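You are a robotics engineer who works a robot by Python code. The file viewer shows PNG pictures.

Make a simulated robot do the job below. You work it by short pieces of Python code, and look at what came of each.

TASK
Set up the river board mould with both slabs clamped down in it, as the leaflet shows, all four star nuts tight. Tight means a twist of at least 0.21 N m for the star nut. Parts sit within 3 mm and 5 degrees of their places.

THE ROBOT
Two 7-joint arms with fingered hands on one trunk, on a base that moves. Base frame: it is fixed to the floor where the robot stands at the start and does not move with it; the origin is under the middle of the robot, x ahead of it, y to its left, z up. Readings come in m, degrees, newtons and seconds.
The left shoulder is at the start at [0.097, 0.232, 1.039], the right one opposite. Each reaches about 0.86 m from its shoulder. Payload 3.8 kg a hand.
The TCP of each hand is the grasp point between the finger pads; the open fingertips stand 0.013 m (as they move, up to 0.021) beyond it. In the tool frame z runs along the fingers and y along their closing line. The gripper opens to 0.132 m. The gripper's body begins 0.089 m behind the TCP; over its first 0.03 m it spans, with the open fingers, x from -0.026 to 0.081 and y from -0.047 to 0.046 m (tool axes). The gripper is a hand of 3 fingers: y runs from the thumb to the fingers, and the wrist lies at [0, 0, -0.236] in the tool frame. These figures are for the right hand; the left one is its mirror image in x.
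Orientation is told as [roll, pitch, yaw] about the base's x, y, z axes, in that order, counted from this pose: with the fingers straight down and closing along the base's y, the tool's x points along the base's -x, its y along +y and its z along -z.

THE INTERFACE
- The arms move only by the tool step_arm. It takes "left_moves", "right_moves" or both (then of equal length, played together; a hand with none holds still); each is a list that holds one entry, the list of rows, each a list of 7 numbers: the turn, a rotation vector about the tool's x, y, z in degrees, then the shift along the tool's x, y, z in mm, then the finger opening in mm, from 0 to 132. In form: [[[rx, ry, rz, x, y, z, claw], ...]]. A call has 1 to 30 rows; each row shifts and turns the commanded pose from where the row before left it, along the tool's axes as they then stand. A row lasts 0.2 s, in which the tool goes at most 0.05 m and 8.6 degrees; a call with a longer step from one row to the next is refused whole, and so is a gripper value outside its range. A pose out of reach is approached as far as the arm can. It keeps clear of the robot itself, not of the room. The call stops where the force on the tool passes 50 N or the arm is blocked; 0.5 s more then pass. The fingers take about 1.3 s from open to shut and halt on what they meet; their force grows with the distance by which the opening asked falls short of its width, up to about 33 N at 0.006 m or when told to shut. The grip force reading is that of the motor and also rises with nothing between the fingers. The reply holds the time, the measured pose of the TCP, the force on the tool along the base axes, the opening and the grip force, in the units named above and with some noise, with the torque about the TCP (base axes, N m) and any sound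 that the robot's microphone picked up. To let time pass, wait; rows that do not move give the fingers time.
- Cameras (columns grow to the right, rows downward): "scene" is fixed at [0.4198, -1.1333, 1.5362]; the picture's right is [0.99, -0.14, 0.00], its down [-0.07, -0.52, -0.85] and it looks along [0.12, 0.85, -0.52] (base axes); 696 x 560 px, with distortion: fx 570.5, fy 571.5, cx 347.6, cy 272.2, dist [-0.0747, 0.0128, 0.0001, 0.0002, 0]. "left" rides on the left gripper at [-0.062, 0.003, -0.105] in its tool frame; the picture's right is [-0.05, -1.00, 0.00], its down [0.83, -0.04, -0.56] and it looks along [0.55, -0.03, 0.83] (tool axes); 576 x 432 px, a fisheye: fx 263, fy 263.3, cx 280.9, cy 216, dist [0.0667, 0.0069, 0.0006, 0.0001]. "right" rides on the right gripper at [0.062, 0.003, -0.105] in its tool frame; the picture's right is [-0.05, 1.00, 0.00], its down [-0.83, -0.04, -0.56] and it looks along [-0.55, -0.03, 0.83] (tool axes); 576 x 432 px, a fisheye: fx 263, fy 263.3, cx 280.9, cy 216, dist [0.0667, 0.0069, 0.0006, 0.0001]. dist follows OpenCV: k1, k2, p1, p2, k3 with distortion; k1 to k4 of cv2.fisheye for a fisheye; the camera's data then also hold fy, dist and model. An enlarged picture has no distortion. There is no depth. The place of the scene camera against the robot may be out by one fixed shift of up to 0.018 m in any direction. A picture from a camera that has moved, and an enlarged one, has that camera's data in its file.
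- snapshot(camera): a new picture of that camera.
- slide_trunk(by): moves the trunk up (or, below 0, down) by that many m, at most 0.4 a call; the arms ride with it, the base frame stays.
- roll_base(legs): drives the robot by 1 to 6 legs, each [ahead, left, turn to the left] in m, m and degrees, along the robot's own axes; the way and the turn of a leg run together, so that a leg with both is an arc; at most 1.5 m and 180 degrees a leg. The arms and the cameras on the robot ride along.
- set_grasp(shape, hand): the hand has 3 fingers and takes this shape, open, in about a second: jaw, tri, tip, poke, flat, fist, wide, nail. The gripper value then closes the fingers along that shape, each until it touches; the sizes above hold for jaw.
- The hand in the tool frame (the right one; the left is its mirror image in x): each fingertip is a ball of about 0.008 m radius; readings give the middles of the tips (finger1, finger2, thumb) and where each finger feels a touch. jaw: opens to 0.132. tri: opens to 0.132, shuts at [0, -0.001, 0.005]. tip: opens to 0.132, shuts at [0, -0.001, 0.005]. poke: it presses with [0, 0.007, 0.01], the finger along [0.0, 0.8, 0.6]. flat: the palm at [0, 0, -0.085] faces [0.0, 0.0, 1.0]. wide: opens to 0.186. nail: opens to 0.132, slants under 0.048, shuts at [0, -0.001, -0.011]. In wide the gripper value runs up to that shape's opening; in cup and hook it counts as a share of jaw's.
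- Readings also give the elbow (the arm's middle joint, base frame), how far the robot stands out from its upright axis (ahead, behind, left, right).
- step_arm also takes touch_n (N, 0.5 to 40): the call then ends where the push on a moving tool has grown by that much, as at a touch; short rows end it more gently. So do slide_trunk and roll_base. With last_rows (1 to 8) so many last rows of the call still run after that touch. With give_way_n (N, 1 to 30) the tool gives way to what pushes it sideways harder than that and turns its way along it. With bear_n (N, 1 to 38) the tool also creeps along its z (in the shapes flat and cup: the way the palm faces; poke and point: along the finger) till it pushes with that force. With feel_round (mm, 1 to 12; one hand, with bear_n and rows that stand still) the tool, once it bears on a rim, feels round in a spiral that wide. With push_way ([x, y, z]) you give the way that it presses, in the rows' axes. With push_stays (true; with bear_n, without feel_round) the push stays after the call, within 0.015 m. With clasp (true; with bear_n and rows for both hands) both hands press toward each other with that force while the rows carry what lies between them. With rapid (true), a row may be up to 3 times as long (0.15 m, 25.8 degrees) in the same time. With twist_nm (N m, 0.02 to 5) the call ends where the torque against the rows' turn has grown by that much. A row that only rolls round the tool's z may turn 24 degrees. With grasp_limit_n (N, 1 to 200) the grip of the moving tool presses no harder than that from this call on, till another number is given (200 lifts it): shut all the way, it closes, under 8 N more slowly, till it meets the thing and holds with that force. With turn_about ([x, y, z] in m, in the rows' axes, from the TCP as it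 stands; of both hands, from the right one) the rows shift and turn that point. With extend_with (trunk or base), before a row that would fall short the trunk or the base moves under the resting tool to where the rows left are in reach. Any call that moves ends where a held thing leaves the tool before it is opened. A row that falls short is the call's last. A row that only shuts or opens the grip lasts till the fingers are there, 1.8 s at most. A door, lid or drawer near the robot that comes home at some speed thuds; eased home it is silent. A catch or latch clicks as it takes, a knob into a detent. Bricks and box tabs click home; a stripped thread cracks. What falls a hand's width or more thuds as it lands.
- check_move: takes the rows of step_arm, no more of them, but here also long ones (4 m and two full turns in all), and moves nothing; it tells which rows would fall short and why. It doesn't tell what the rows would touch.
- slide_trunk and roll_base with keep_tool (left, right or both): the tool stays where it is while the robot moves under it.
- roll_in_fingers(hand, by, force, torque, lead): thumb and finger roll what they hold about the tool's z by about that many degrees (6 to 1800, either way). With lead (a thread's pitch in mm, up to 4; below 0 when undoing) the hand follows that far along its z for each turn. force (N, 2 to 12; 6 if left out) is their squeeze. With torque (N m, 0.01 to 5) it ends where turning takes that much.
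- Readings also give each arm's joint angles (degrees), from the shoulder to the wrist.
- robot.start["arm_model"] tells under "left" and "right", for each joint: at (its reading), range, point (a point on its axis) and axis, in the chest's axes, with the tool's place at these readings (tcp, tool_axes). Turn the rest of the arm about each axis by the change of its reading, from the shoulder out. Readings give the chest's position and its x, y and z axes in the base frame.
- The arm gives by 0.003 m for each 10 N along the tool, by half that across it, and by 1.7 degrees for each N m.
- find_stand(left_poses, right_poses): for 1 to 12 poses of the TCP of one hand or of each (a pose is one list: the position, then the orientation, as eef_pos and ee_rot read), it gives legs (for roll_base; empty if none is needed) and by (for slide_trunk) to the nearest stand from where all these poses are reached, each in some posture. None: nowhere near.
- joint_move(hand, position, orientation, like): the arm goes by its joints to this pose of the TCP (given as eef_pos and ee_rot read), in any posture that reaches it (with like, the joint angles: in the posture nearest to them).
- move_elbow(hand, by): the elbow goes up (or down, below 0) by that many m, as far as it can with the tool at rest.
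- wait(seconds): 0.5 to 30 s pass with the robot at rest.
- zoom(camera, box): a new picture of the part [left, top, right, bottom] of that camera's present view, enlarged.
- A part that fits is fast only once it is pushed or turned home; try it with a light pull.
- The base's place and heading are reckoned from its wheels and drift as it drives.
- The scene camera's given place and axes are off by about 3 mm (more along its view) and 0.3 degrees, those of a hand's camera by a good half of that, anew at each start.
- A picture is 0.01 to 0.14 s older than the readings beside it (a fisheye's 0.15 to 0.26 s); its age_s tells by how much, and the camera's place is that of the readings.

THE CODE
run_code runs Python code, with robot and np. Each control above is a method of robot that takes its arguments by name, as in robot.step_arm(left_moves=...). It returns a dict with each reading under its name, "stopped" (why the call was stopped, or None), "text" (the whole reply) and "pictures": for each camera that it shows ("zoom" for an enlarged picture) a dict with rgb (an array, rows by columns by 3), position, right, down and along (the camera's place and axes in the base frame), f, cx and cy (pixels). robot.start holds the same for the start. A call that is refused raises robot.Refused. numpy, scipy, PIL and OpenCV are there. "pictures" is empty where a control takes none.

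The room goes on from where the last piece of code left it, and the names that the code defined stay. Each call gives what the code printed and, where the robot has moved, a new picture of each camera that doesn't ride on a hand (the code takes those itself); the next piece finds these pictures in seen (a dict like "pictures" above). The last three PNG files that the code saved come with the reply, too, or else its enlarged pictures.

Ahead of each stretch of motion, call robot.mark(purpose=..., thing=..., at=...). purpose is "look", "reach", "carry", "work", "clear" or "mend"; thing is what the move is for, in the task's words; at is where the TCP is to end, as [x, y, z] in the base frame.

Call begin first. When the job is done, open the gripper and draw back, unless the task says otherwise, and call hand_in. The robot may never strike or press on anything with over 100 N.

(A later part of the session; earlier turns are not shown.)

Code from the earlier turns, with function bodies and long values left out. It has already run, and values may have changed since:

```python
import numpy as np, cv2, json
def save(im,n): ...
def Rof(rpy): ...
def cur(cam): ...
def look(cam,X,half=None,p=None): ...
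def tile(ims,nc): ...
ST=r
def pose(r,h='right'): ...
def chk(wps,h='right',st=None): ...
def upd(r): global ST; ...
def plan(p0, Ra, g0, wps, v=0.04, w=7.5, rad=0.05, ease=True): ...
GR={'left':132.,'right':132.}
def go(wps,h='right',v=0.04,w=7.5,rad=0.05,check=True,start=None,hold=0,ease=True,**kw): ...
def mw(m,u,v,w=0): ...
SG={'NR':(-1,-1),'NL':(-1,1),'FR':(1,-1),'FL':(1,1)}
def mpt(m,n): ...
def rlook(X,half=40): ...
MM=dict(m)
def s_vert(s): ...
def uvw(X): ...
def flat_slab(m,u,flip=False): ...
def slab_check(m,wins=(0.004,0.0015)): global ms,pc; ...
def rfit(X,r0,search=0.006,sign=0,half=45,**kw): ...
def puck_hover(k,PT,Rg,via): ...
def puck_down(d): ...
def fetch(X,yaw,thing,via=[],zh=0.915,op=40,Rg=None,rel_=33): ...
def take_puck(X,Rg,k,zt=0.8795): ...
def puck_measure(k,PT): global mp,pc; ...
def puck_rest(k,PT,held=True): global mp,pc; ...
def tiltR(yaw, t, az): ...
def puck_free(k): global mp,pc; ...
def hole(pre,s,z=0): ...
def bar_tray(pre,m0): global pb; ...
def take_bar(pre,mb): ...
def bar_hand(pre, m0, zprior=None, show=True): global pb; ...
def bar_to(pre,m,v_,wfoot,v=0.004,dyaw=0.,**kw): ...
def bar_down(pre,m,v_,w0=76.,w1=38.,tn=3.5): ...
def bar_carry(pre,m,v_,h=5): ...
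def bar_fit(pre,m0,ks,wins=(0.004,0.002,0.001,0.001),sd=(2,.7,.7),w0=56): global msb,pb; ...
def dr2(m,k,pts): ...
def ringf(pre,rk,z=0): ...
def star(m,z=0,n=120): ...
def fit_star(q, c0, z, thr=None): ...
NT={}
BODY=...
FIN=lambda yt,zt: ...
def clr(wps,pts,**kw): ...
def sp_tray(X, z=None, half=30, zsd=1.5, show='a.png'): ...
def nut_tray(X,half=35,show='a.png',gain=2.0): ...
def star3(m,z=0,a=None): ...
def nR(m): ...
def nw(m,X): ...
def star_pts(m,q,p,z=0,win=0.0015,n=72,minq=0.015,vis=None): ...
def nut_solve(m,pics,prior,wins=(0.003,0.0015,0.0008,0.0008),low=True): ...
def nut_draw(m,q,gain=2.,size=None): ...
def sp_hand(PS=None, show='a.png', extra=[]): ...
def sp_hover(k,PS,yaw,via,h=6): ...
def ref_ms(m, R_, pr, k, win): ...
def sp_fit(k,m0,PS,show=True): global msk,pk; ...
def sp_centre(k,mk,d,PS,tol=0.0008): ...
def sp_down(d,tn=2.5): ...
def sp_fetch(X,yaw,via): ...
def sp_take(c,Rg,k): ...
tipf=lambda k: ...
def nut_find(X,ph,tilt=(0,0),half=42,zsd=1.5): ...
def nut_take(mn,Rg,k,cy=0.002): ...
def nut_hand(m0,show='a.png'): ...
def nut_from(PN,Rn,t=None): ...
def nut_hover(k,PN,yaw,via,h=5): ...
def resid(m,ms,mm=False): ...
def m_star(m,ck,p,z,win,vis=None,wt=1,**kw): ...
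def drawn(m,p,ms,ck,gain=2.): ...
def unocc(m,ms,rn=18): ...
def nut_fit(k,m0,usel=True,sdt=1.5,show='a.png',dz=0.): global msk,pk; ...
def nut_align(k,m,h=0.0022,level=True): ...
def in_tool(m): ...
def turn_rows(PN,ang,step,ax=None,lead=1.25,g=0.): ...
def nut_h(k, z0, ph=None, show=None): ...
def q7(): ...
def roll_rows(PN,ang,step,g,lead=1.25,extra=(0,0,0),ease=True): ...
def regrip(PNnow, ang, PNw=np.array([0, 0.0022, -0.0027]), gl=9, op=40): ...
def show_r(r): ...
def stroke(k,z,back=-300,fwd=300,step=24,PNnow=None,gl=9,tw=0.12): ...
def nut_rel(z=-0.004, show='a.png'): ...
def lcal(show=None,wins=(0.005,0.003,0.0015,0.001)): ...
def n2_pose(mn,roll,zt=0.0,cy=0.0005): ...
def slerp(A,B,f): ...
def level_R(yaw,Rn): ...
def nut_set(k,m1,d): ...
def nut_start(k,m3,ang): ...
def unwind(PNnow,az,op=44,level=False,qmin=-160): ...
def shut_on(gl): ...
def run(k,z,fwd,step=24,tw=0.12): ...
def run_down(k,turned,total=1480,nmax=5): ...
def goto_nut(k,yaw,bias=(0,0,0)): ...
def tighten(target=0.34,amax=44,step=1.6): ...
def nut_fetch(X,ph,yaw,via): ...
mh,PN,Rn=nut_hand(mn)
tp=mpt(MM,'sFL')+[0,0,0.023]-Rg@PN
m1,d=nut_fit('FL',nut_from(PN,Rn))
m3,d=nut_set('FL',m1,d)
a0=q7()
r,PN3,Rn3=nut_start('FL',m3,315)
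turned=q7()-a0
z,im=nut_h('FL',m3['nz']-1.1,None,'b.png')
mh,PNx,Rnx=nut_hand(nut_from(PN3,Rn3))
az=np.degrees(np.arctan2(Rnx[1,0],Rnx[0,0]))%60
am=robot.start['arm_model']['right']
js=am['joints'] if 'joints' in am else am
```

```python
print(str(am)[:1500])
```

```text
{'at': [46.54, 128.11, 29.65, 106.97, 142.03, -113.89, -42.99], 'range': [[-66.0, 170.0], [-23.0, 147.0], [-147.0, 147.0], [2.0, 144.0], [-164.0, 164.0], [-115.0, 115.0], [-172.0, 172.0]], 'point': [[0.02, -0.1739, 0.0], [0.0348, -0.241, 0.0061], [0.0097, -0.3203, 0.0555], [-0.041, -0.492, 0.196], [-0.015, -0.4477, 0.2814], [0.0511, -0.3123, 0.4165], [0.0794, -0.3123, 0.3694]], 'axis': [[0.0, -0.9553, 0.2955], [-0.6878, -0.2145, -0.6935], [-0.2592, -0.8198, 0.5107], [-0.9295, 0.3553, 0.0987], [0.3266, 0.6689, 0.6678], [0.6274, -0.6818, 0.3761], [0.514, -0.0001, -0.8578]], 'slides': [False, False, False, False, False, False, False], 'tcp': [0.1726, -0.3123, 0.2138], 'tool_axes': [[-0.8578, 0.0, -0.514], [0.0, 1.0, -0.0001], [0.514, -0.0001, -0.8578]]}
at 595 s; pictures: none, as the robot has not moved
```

```python
unwind(PNx,az,level=True); print(ST['right_joint angles'],ST['right_ee_rot']); im=shut_on(9); a0=q7()
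r,z,im2=run('FL',z,300); turned+=q7()-a0; print(turned, ST['right_joint angles']); save(tile([im,im2],2),'b.png')
```

```text
t 599.5 [0.6532 0.2603 0.9607] F [-0.3, -0.4, 0.3] M [0.02, 0.01, 0.0] w 0.0439 gf 0.1 q7 -142.1  []
[106.5, 11.7, -59.3, 41.6, 77.9, -98.0, -142.1] [-0.2, 0.0, 129.2]
nut in tool [ 0.8  1.4 -3.4] lobe az 26.8 world ph 42.4
t 601.4 [0.6533 0.2602 0.9627] F [-0.8, 0.3, 0.2] M [-0.05, 0.01, 0.03] w 0.0249 gf 9.2 q7 -145.2  []
t 604.8 [0.652  0.2601 0.9611] F [-0.2, 0.6, -0.2] M [-0.03, -0.01, 0.05] w 0.0246 gf 8.7 q7 152.2  []
FL top w 84.32  ph 0.0
608.3 [101.3, 7.2, -40.2, 41.7, 58.1, -105.4, 152.2]
at 605 s; pictures: scene, b.png
```

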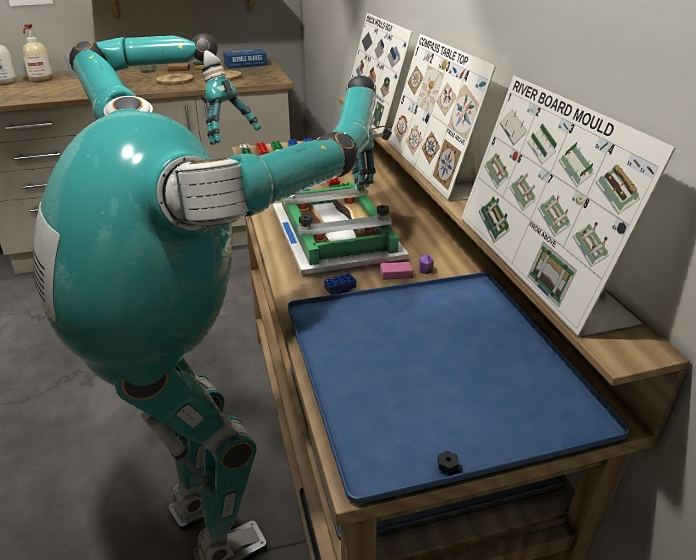

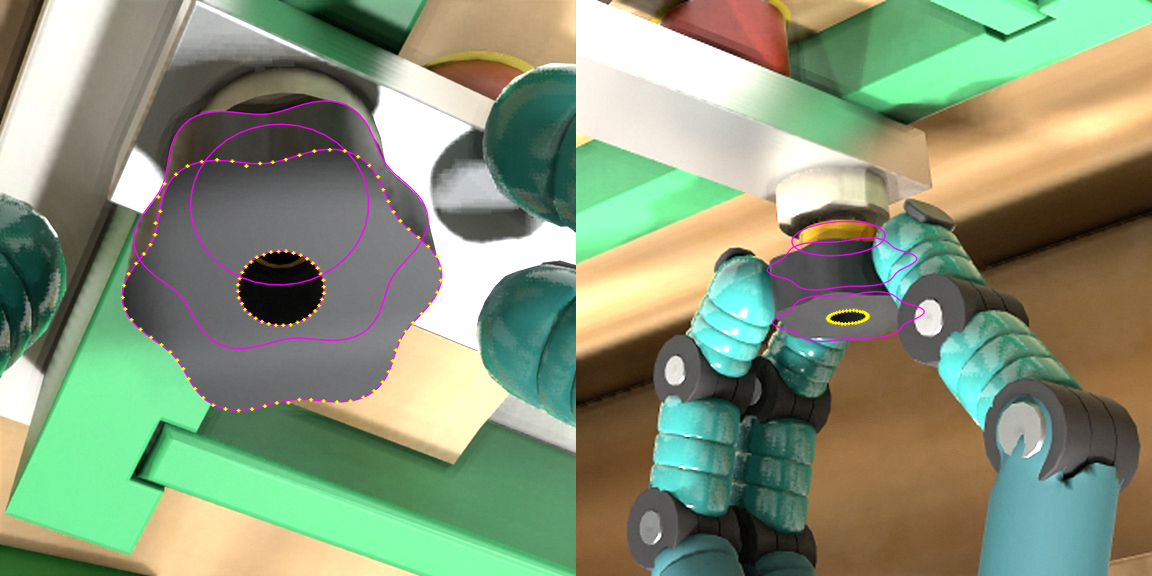

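```python
lcal(); r,turned=run_down('FL',turned); print(ST['right_joint angles'])
```

```text
left camera moved [-0.01  0.01  0.09  0.03 -0.01  0.01]
nut in tool [ 0.   2.2 -2.8] lobe az 34.0 world ph 38.3
t 609.1 [0.6527 0.2596 0.9626] F [-0.4, -0.2, 0.0] M [0.0, 0.0, 0.01] w 0.0435 gf 0.1 q7 -141.6  []
nut in tool [-0.1  1.8 -2.3] lobe az 28.5 world ph 39.8
t 610.3 [0.6525 0.2596 0.9622] F [-1.0, -0.4, 0.2] M [-0.04, -0.01, 0.02] w 0.0247 gf 7.2 q7 -141.4  []
t 613.5 [0.6509 0.2595 0.9598] F [-0.3, -0.9, 1.5] M [-0.01, -0.02, 0.05] w 0.0239 gf 6.4 q7 156.2  []
FL top w 83.46  ph 0.0
turned 905.9
nut in tool [-0.2  2.3 -2.6] lobe az 24.6 world ph 43.4
t 617.8 [0.6526 0.261  0.96  ] F [-0.7, 0.0, -0.1] M [0.03, 0.02, -0.05] w 0.0422 gf 0.1 q7 -147.1  []
nut in tool [ 0.7  2.5 -2.9] lobe az 28.4 world ph 45.3
t 619.4 [0.6528 0.2586 0.9589] F [1.1, -1.1, 0.3] M [0.0, 0.03, 0.01] w 0.0247 gf 6.7 q7 -146.8  []
t 622.7 [0.651  0.2609 0.9582] F [1.6, 0.7, -0.1] M [-0.03, -0.03, 0.05] w 0.0238 gf 6.7 q7 151.4  []
FL top w 82.46  ph 0.0
turned 1204.1
nut in tool [-0.   2.5 -3.5] lobe az 24.3 world ph 49.1
t 627.0 [0.6516 0.2607 0.9605] F [0.0, 0.3, 0.3] M [0.04, 0.02, 0.01] w 0.0429 gf 0.0 q7 -152.2  []
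nut in tool [ 0.8  1.7 -2.1] lobe az 28.0 world ph 51.2
t 628.4 [0.6536 0.2596 0.9588] F [-0.8, -0.1, 0.7] M [-0.04, -0.01, 0.01] w 0.0253 gf 9.8 q7 -152.3  []
t 630.7 [0.649  0.2573 0.9592] F [2.4, 0.8, 1.0] M [0.02, -0.04, 0.02] w 0.0247 gf 10.2 q7 34.6  []
FL top w 81.87  ph 0.0
t 634.6 [0.6516 0.2607 0.958 ] F [0.6, -0.1, -0.3] M [-0.04, 0.0, 0.06] w 0.024 gf 9.8 q7 148.7 stopped in row 16 (right hand): the torque grew by the amount asked; the commanded pose is now the measured one []
FL top w 81.56  ph 0.0
turned 1505.1
[101.8, 7.7, -43.3, 41.2, 61.0, -104.0, 148.7]
at 635 s; pictures: scene, b.png
```

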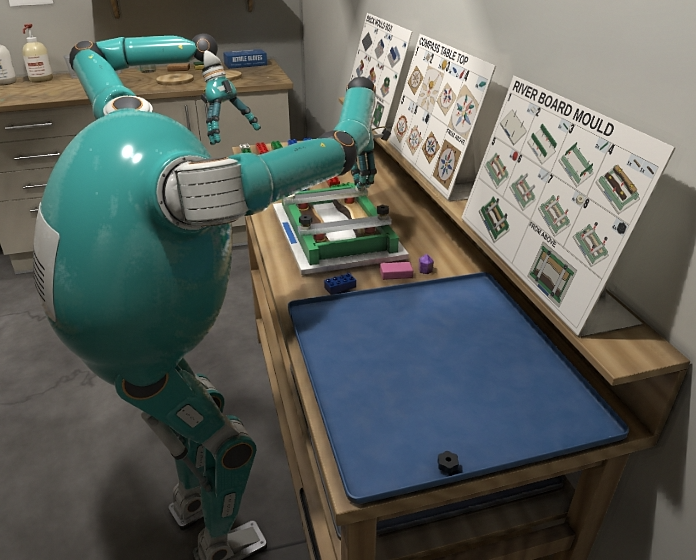

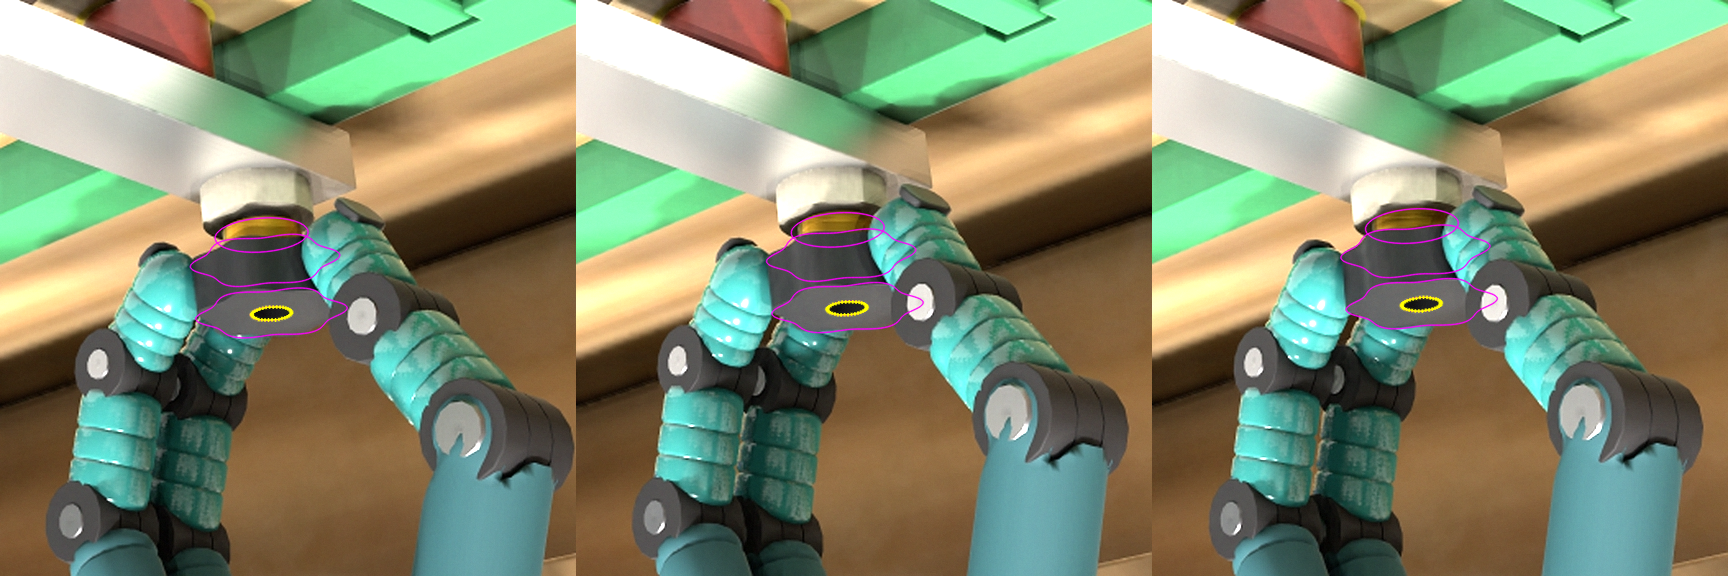

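```python
PNx,az,ph,_=nut_rel(show=None); unwind(PNx,az,qmin=20); shut_on(200); r=tighten(0.37); print(r['text'][:900])
```

```text
nut in tool [-0.2  2.4 -2.9] lobe az 17.2 world ph 58.9
t 636.9 [0.6478 0.2589 0.9568] F [-0.2, -0.6, -1.1] M [-0.01, -0.02, -0.02] w 0.044 gf 0.0 q7 78.3  []
nut in tool [ 0.9  2.9 -3.3] lobe az 28.2 world ph 0.6
t 638.2 [0.6486 0.2576 0.957 ] F [0.8, -0.2, 0.6] M [-0.03, -0.03, 0.03] w 0.0245 gf 32.8 q7 78.0  []
nut in tool [ 0.1  1.8 -2.3] lobe az 30.1 world ph 58.5
t 646.4 [0.6503 0.2606 0.9574] F [0.1, 2.5, 0.0] M [0.0, 0.0, 0.33] w 0.0236 gf 32.7 q7 120.0  []
nut in tool [-0.7  2.4 -3. ] lobe az 15.4 world ph 30.2
hand turned 42.0, nut 28.3, twist now 0.33
clock: 646.4
left_eef_pos: [0.3304, 0.4216, 1.0572]
left_ee_rot: [-0.2, 25.2, 131.3]
left_force: [-0.1, 0.4, 0.6]
left_moment: [-0.04, 0.01, 0.02]
left_grip_width: 0.132
left_finger_force: 0.1
left_shape: jaw
left_fingertips: [[-0.0115, 0.0739, 0.0057], [0.0121, 0.0744, 0.0047], [0.0001, -0.0754, 0.0031]]
left_joint angles: [107.0, 117.2, -83.3, 119.0, -51.4, 74.5, 37.2]
left_elbow: [-0.0327, 0.4598, 1.2598]
right_eef_pos: [0.6503, 0.2606, 0.9574]
right_ee_rot: [0.3, 0.2, -134.4]
right_force: [0.1, 2.5, 0.0]
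right_moment: [0.0, 0.0, 0.33]
right_grip_width: 0.0236
right_finger_force: 32.7
right_shape: tip
right_fingertips: [[0.0124, 0.0181, 0.0046], [-0.0116, 0.0194, 0.0035], [0.0002, -0.018, 0.0029]]
right_touch: [[0.0087, 0.0137, 0.0039], [-0.0091, 0.0139, 0.0041], [-0.0006, -0.0125, 0.0033]]
right_joint angles: [101.9, 8.3, -44.8, 42.2, 62.4, -103.8, 120.0]
right_elbow: [0.5505, -0.015
at 646 s; pictures: scene, a.png
```

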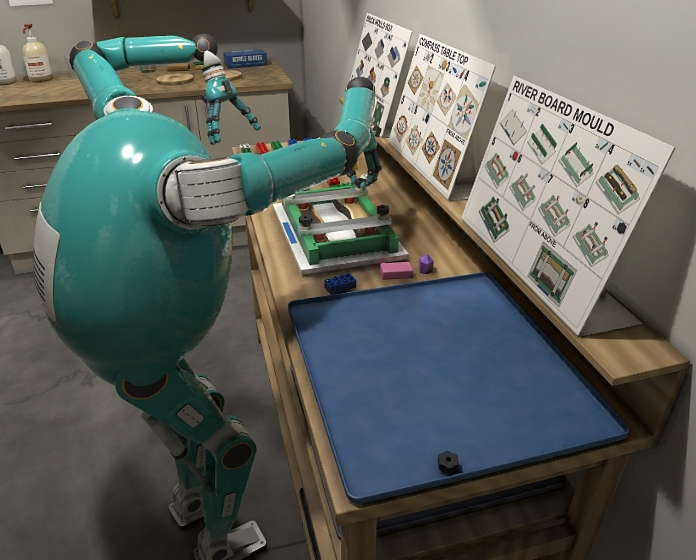

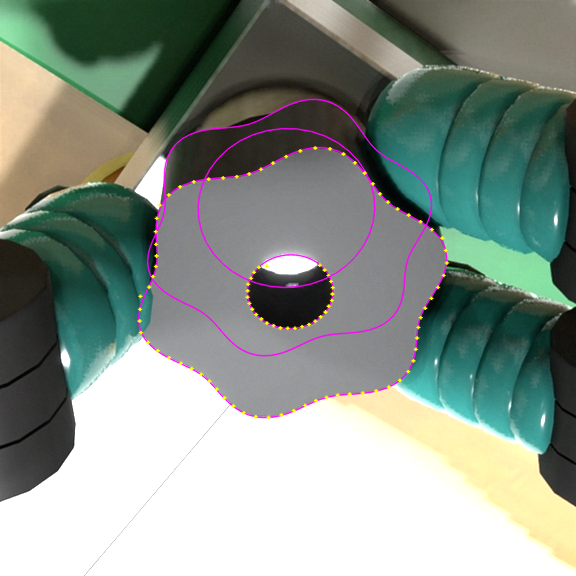

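```python
z,im=nut_h('FL',961.2,30.); cur('left')
q1=look('left',mw(MM,-95,90,55),45); q2=look('left',mw(MM,0,90,50),130)
save(tile([im,q1['rgb'],q2['rgb']],3),'b.png')
X4=np.array([0.6392-0.004,-0.610-0.001,0.8818]); print(NT['n4'] if not isinstance(NT['n4'],dict) else {k:round(float(v),2) for k,v in NT['n4'].items() if np.isscalar(v)})
p,R=pose(ST); Rg=Rof([0,0,-69.7]); W=[((p[0],p[1],0.992),R),((0.65,-0.22,0.995),Rof([0,0,-95])),((X4[0],X4[1],0.95),Rg),((X4[0],X4[1],0.912),Rg)]
print(chk(W)); print(min(clr(W,BODY)))
```

```text
FL top w 81.71  ph 28.3
(array([ 0.6392, -0.61  ,  0.8815]), np.float64(20.29654985425922))
every row is in reach
right fingertips at the last pose, as now bent (base frame): [[0.636, -0.595, 0.91], [0.645, -0.617, 0.91], [0.606, -0.619, 0.911]]
0.047
at 646 s; pictures: scene, b.png
```

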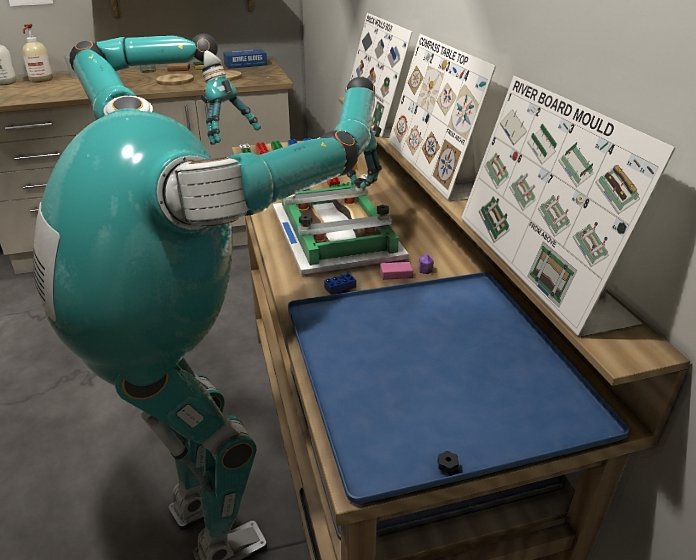

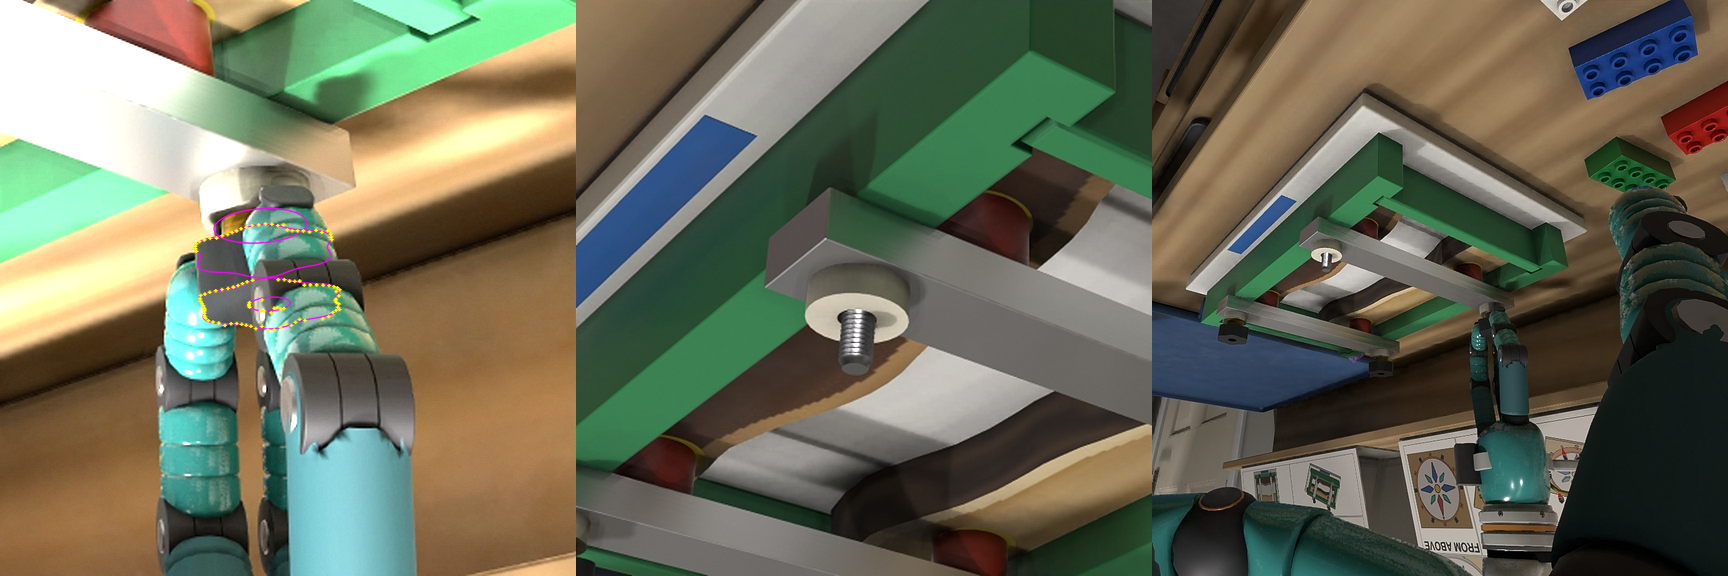

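```python
mn=nut_fetch(X4,20.3,-69.7,[((0.65,-0.22,0.995),Rof([0,0,-95]))]); print(q7())
```

```text
t 647.8 pos [0.6507 0.259  0.9577] rot [0.2, 0.0, -134.9] F [-0.1, 0.6, -0.1] M [-0.01, 0.04, 0.01] w 0.0456 gf 0.1 q [101.9, 8.4, -44.7, 42.3, 62.5, -104.0, 120.6] stopped: None
   > right joints allow a turn about the tool's z of: [50.0, -290.0]
   tips [[0.012, 0.0305, 0.0052], [-0.0119, 0.0281, 0.0051], [0.0006, -0.0311, 0.0038]]
t 652.9 pos [ 0.6291 -0.6136  0.9104] rot [-0.2, 0.4, -69.8] F [-0.6, 0.7, 0.2] M [0.0, 0.0, 0.01] w 0.0459 gf 0.1 q [69.1, 131.0, -101.7, 87.6, 128.6, -57.3, -35.8] stopped: None
   > right joints allow a turn about the tool's z of: [220.0, -140.0]
nx=634.59(0.07)  ny=-611.03(0.14)  nz=881.68(0.33)  nrx=0.02(0.28)  nry=-0.00(0.28)  nph=20.10(0.42)
-35.8
at 653 s; pictures: scene, a.png
```

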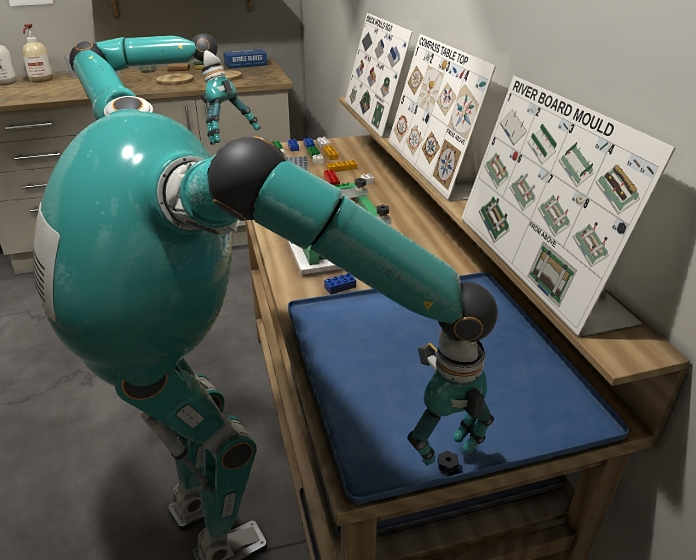

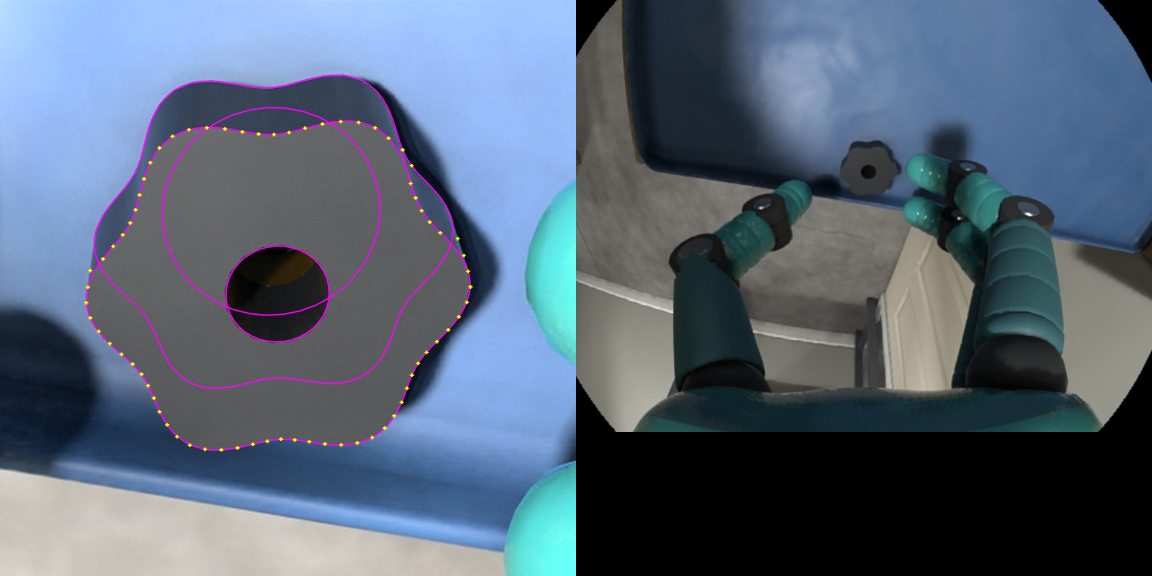

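```python
q=rlook(nw(mn,[0,0,0]),70); save(q['rgb'],'a.png'); print({k:q[k] for k in ('f','cx','cy')})
def bp(q,u,v,z):
    d=q['along']+q['right']*(u-q['cx'])/q['f']+q['down']*(v-q['cy'])/q['f']; return q['position']+d*(z-q['position'][2])/d[2]
Rg=Rof([0,0,mn['nph']-90]); g=nw(mn,[0,0,0])-Rg@[0,0.002,-0.0006]
im=q['rgb'].astype(float).mean(2)
for u in (60,200,350):
    col=im[300:,u]; v=300+np.argmax(np.diff(cv2.GaussianBlur(col[:,None],(1,5),0)[:,0]))
    print(u,v,[np.round(Rg.T@(bp(q,u,v,z)-g)*1000,1) for z in (0.870,0.875,0.88)])
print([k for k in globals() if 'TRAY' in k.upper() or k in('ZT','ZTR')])
```

```text
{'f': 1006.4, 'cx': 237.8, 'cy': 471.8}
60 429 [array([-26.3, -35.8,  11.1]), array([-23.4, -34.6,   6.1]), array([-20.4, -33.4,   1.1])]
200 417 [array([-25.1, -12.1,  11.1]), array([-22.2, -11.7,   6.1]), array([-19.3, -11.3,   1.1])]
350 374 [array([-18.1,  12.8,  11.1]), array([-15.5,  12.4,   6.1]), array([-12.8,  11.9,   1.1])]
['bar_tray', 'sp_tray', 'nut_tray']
at 653 s; pictures: a.png
```

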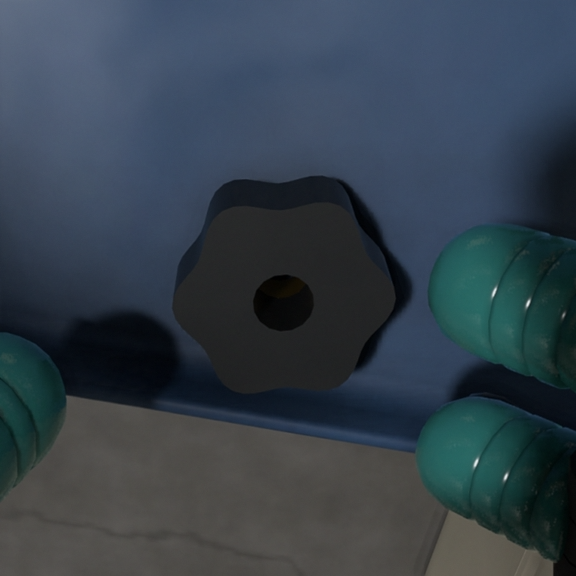

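```python
print([np.round(Rg.T@(bp(q,385,v,0.875)-g)*1000,1) for v in (432,447)])
nut_take(mn,Rg,'NL'); mh,PN,Rn=nut_hand(mn); print(q7())
p,R=pose(ST); Rg=level_R(170,Rn); tp=mpt(MM,'sNL')+[0,0,0.024]-Rg@PN
W=[(p+[0,0.004,0.07],R),((0.62,-0.36,0.995),Rof([0,0,10])),((0.57,-0.08,1.0),Rof([0,0,95])),(np.r_[tp[:2],1.0],Rg),(tp,Rg)]
print(chk(W)); print(min(clr(W,BODY)))
```

```text
[array([-26.4,  18.2,   6.1]), array([-29.2,  18.3,   6.1])]
t 654.6 pos [ 0.6333 -0.611   0.8836] rot [0.0, -0.3, -69.8] F [-0.2, -0.4, -0.3] M [0.0, 0.01, -0.02] w 0.0429 gf 0.0 q [68.6, 128.1, -104.5, 88.2, 128.6, -52.1, -34.8] stopped: None
   > right joints allow a turn about the tool's z of: [220.0, -140.0]
Traceback (most recent call last):
  File "code210", line 2, in <module>
    nut_take(mn,Rg,'NL'); mh,PN,Rn=nut_hand(mn); print(q7())
    ~~~~~~~~^^^^^^^^^^^^
  File "code159", line 5, in nut_take
    assert r and (pose(ST)[0]-g)@-Rg[:,2]<0.0025,'stopped high'
           ^^^^^^^^^^^^^^^^^^^^^^^^^^^^^^^^^^^^^
AssertionError: stopped high
at 655 s; pictures: scene
```

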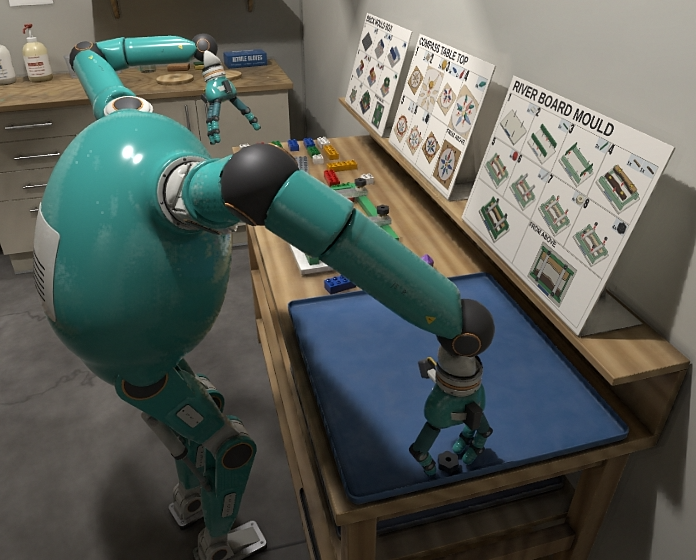

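```python
p,R=pose(ST); s=R.T@(g-p)*1000; print(s)
r=upd(robot.step_arm(right_moves=[[[0.,0.,0.,float(s[0]),float(s[1]),float(s[2]),42.],[0.]*7,[0.]*7]],grasp_limit_n=20)); GR['right']=0; show_r(r)
robot.mark(purpose='carry',thing='star nut',at=[float(x) for x in mw(MM,SG['NL'][0]*95,SG['NL'][1]*90,91)])
mh,PN,Rn=nut_hand(mn); print(q7())
p,R=pose(ST); Rg=level_R(170,Rn); tp=mpt(MM,'sNL')+[0,0,0.024]-Rg@PN
W=[(p+[0,0.004,0.07],R),((0.62,-0.36,0.995),Rof([0,0,10])),((0.57,-0.08,1.0),Rof([0,0,95])),(np.r_[tp[:2],1.0],Rg),(tp,Rg)]
print(chk(W)); print(min(clr(W,BODY)))
```

```text
[-0.452  -0.8002  2.5232]
t 656.3 [ 0.633  -0.6106  0.8797] F [-0.1, 0.2, -0.3] M [0.02, 0.01, -0.02] w 0.0237 gf 20.0 q7 -35.1  []
nx=634.62(0.06)  ny=-611.76(0.13)  nz=882.14(0.26)  nrx=1.34(0.39)  nry=0.84(0.45)  nph=21.80(0.44)
in tool [-1.6572  1.1174 -2.4271] axis [-0.0323  0.0057 -0.9995] lobe az 28.396405216623947
-35.1
every row is in reach
right fingertips at the last pose, as now bent (base frame): [[0.478, 0.216, 0.972], [0.454, 0.218, 0.973], [0.473, 0.254, 0.974]]
0.173
at 656 s; pictures: scene, a.png
```

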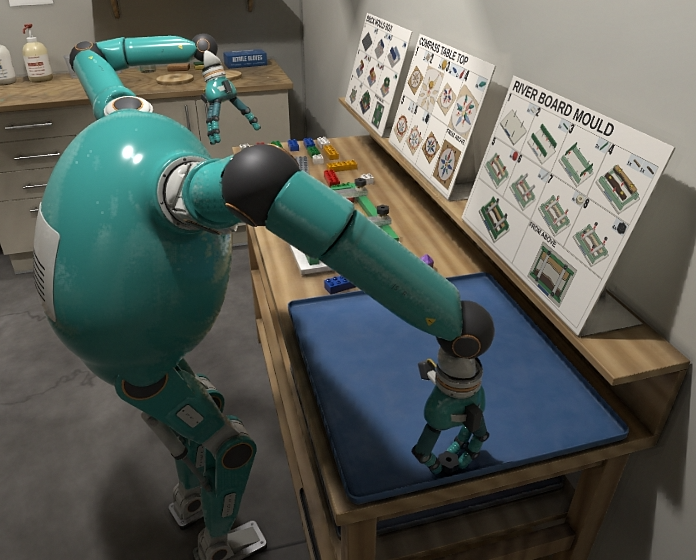

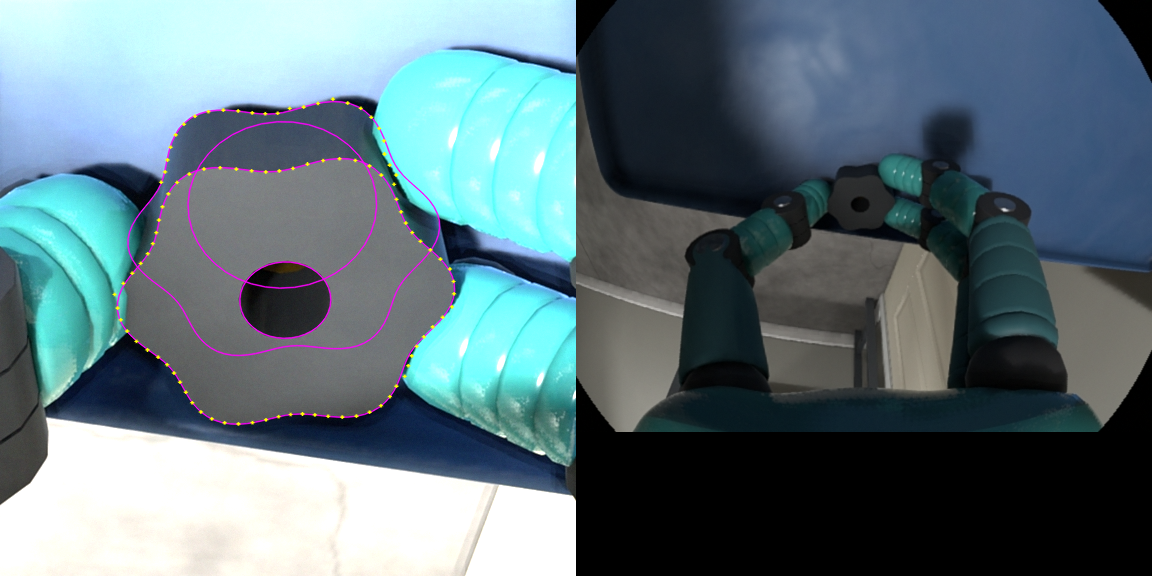

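```python
Rg=level_R(176,Rn); tp=mpt(MM,'sNL')+[0,0,0.024]-Rg@PN
W=[(p+[0,0.004,0.06],Rof([0,0,-62])),((0.62,-0.36,0.995),Rof([0,0,10])),((0.57,-0.08,1.0),Rof([0,0,92])),(np.r_[tp[:2],1.0]+[0.01,-0.025,0],level_R(163,Rn))]
print(len(plan(p,R,0,[(a,b,0) for a,b in W],0.042,8.4,[0.025,0.06,0.06],True)), chk(W+[(tp,Rg)]))
r=go(W,v=0.042,w=8.4,rad=[0.025,0.06,0.06])
r=go([(np.r_[tp[:2],0.995],Rg),(tp,Rg)],v=0.02,rad=[0.012],hold=3); print(q7())
lcal(); m1,d=nut_fit('NL',nut_from(PN,Rn)); print(d)
```

```text
30 every row is in reach
right fingertips at the last pose, as now bent (base frame): [[0.48, 0.217, 0.972], [0.456, 0.217, 0.973], [0.471, 0.255, 0.974]]
t 662.8 pos [0.4778 0.2117 1.0001] rot [0.1, -1.8, 162.9] F [-0.4, 0.4, 0.6] M [0.0, 0.0, 0.01] w 0.0232 gf 20.6 q [108.4, 22.6, -64.3, 89.2, 94.4, -98.3, -136.2] stopped: None
   > right_touch: [[0.0083, 0.0125, 0.0051], [-0.0077, 0.0148, 0.0047], [-0.0011, -0.0146, 0.0038]]
   > right joints allow a turn about the tool's z of: [310.0, -30.0]
t 664.3 pos [0.4672 0.231  0.9777] rot [0.7, -1.8, 175.9] F [-0.1, 0.0, -0.9] M [0.0, 0.04, 0.01] w 0.0232 gf 19.9 q [107.6, 17.8, -65.8, 84.8, 92.1, -97.3, -149.5] stopped: None
   > right_touch: [[0.0087, 0.0134, 0.0051], [-0.0084, 0.0153, 0.0051], [-0.0014, -0.0143, 0.0039]]
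   > right joints allow a turn about the tool's z of: [320.0, -20.0]
-149.5
left camera moved [-0.27 -0.19  0.44  0.01  0.01  0.02]
nx=465.15(0.21)  ny=229.47(0.22)  nz=979.68(0.19)  nrx=0.81(0.35)  nry=0.73(0.34)  nph=-90.27(0.48)
L156.x=-0.07(0.40)  L156.y=0.06(0.42)  L156.z=-0.05(0.41)  L156.a=0.00(0.06)  L156.b=0.00(0.06)  L156.c=-0.00(0.06)  R156.x=-0.02(0.25)  R156.y=-0.23(0.22)  R156.z=-0.61(0.30)  R156.a=0.03(0.14)  R156.b=-0.05(0.14)  R156.c=0.00(0.13)
hub foot to stud tip (mm) [-1.0389  2.8692 -6.1188]
[-0.001   0.0029 -0.0061]
at 664 s; pictures: scene, a.png
```

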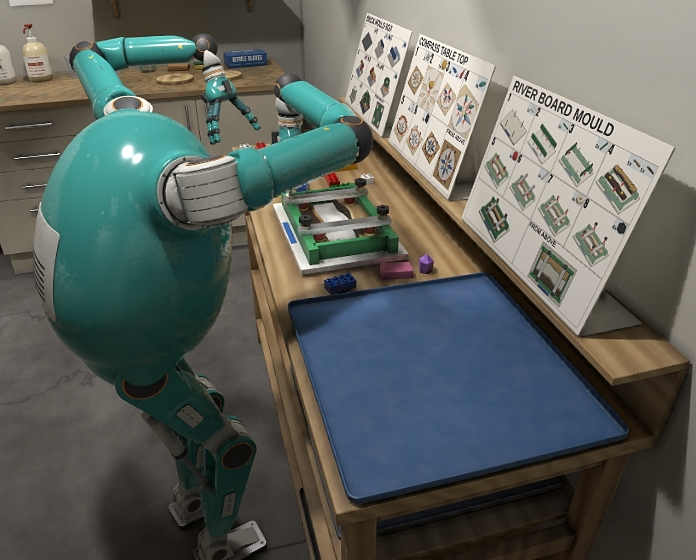

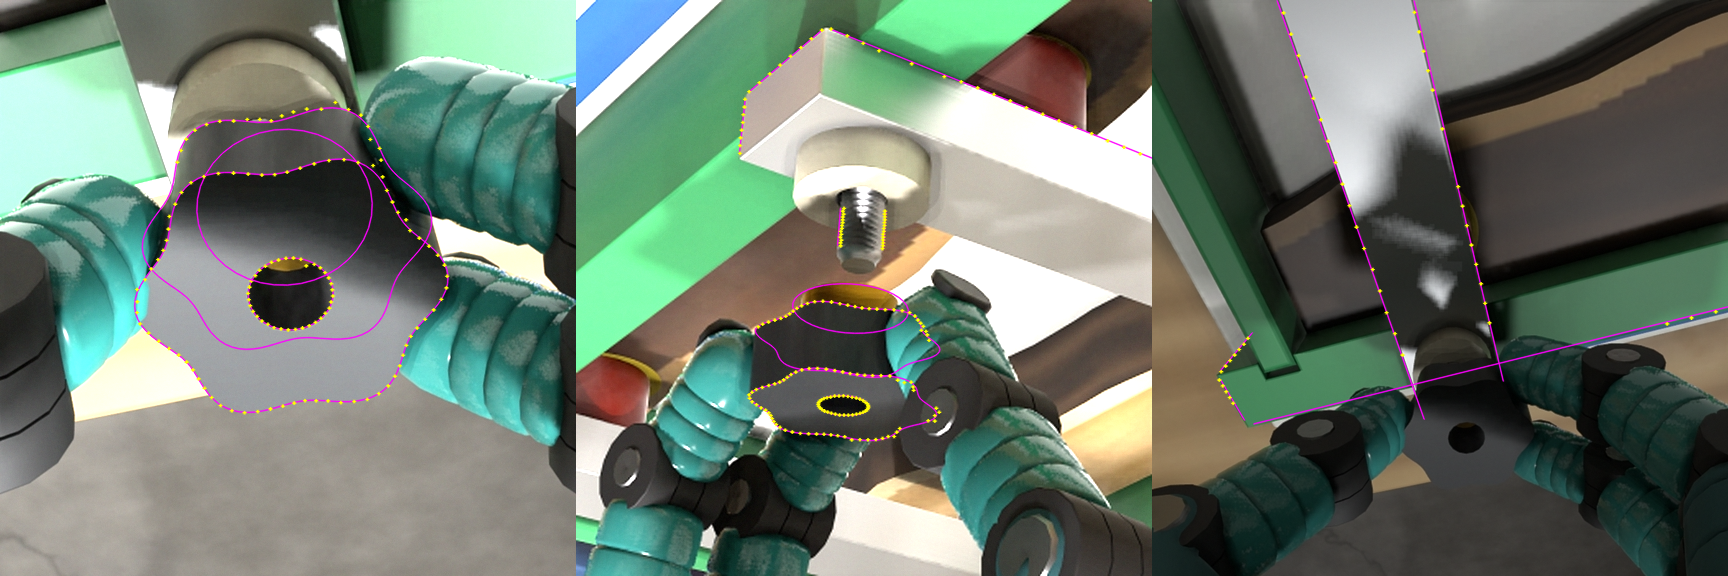

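```python
m3,d=nut_set('NL',m1,d); print(d, m3['nz']-MM['z'], q7(), ST['right_joint angles'])
```

```text
t 665.8 pos [0.465  0.2334 0.9739] rot [1.2, -1.3, 175.9] F [-0.4, 0.3, 0.5] M [-0.02, 0.0, 0.0] w 0.0232 gf 19.6 q [107.8, 16.7, -66.4, 83.5, 91.7, -97.4, -149.8] stopped: None
   > right_touch: [[0.0082, 0.0134, 0.0056], [-0.0091, 0.0157, 0.0042], [-0.0012, -0.014, 0.0042]]
   > right joints allow a turn about the tool's z of: [320.0, -20.0]
nx=463.82(0.20)  ny=233.04(0.21)  nz=975.32(0.19)  nrx=0.42(0.35)  nry=0.24(0.34)  nph=-90.30(0.47)
L157.x=-0.11(0.40)  L157.y=0.10(0.42)  L157.z=-0.07(0.41)  L157.a=0.01(0.06)  L157.b=0.01(0.06)  L157.c=-0.00(0.06)  R157.x=0.96(0.25)  R157.y=0.88(0.21)  R157.z=-1.03(0.30)  R157.a=0.04(0.14)  R157.b=-0.04(0.14)  R157.c=0.03(0.13)
hub foot to stud tip (mm) [ 0.1272 -0.5634 -1.7592]
t 668.1 pos [0.4663 0.2341 0.9629] rot [1.3, -1.3, 175.8] F [1.1, 0.1, 0.7] M [-0.03, -0.03, -0.03] w 0.0199 gf 19.6 q [106.8, 16.5, -67.0, 83.8, 90.9, -96.8, -149.8] stopped: stopped in row 9 (right hand): the force on the tool changed by as much as was asked; the commanded pose now lies on the row's line, as far along as the tool got
   > right_touch: [[0.0093, 0.0116, 0.004], [-0.0098, 0.013, 0.0038], [0.0004, -0.0145, 0.003]]
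   > right joints allow a turn about the tool's z of: [320.0, -20.0]
   > stopped in row 9 (right hand): the force on the tool changed by as much as was asked; the commanded pose now lies on the row's line, as far along as the tool got
nx=463.78(0.22)  ny=232.71(0.22)  nz=966.09(0.19)  nrx=0.11(0.37)  nry=-0.41(0.34)  nph=-88.02(0.51)
L158.x=-0.06(0.40)  L158.y=0.07(0.43)  L158.z=-0.10(0.41)  L158.a=0.01(0.06)  L158.b=0.01(0.07)  L158.c=-0.00(0.06)  R158.x=-0.01(0.26)  R158.y=-0.12(0.21)  R158.z=0.09(0.32)  R158.a=0.02(0.14)  R158.b=-0.00(0.14)  R158.c=0.01(0.14)
hub foot to stud tip (mm) [-0.0456 -0.1378  7.4695]
[-0.     -0.0001  0.0075] 86.08204687051773 -149.8 [106.8, 16.5, -67.0, 83.8, 90.9, -96.8, -149.8]
at 668 s; pictures: scene, a.png, b.png
```

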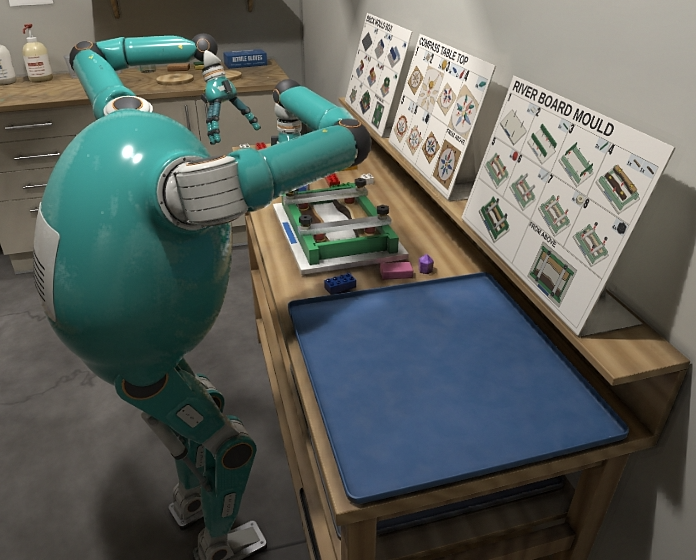

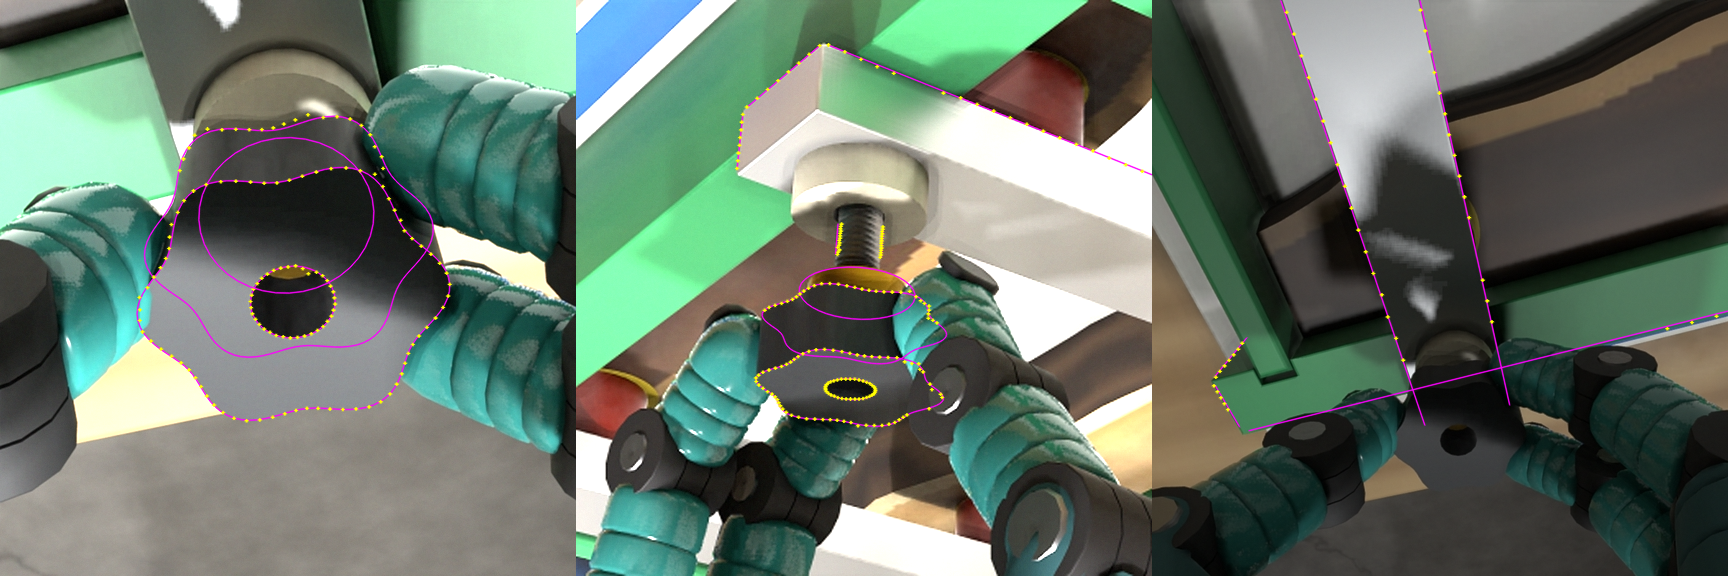

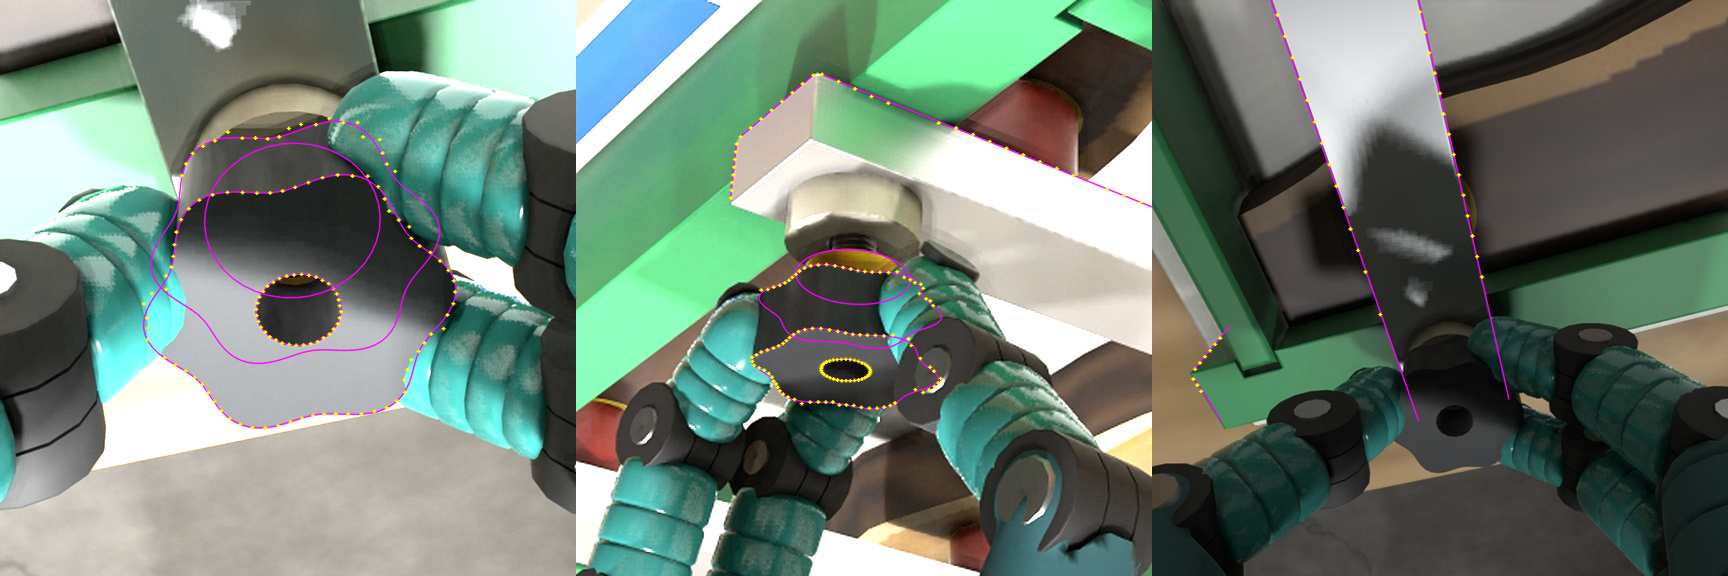

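```python
a0=q7(); r,PN3,Rn3=nut_start('NL',m3,310); turned=q7()-a0
z,im=nut_h('NL',m3['nz']-1.1,None,'b.png'); print(turned, ST['right_joint angles'])
mh,PNx,Rnx=nut_hand(nut_from(PN3,Rn3)); az=np.degrees(np.arctan2(Rnx[1,0],Rnx[0,0]))%60
```

```text
t 672.5 [0.4621 0.2298 0.9617] F [3.1, 2.4, 3.5] M [-0.01, 0.01, -0.02] w 0.0194 gf 19.9 q7 13.1  []
t 676.5 [0.4635 0.2349 0.9618] F [0.7, 0.2, 3.3] M [-0.01, -0.08, 0.01] w 0.0183 gf 19.7 q7 159.9  []
NL top w 85.95  ph 0.0
309.70000000000005 [98.8, 10.6, -55.7, 83.3, 78.4, -108.5, 159.9]
nx=463.19(0.11)  ny=231.69(0.12)  nz=965.04(0.27)  nrx=0.01(0.43)  nry=-0.47(0.48)  nph=-36.29(0.46)
in tool [-2.5717  2.0893 -3.1516] axis [-0.0216  0.017  -0.9996] lobe az 22.098033981544603
at 677 s; pictures: scene, b.png, a.png
```

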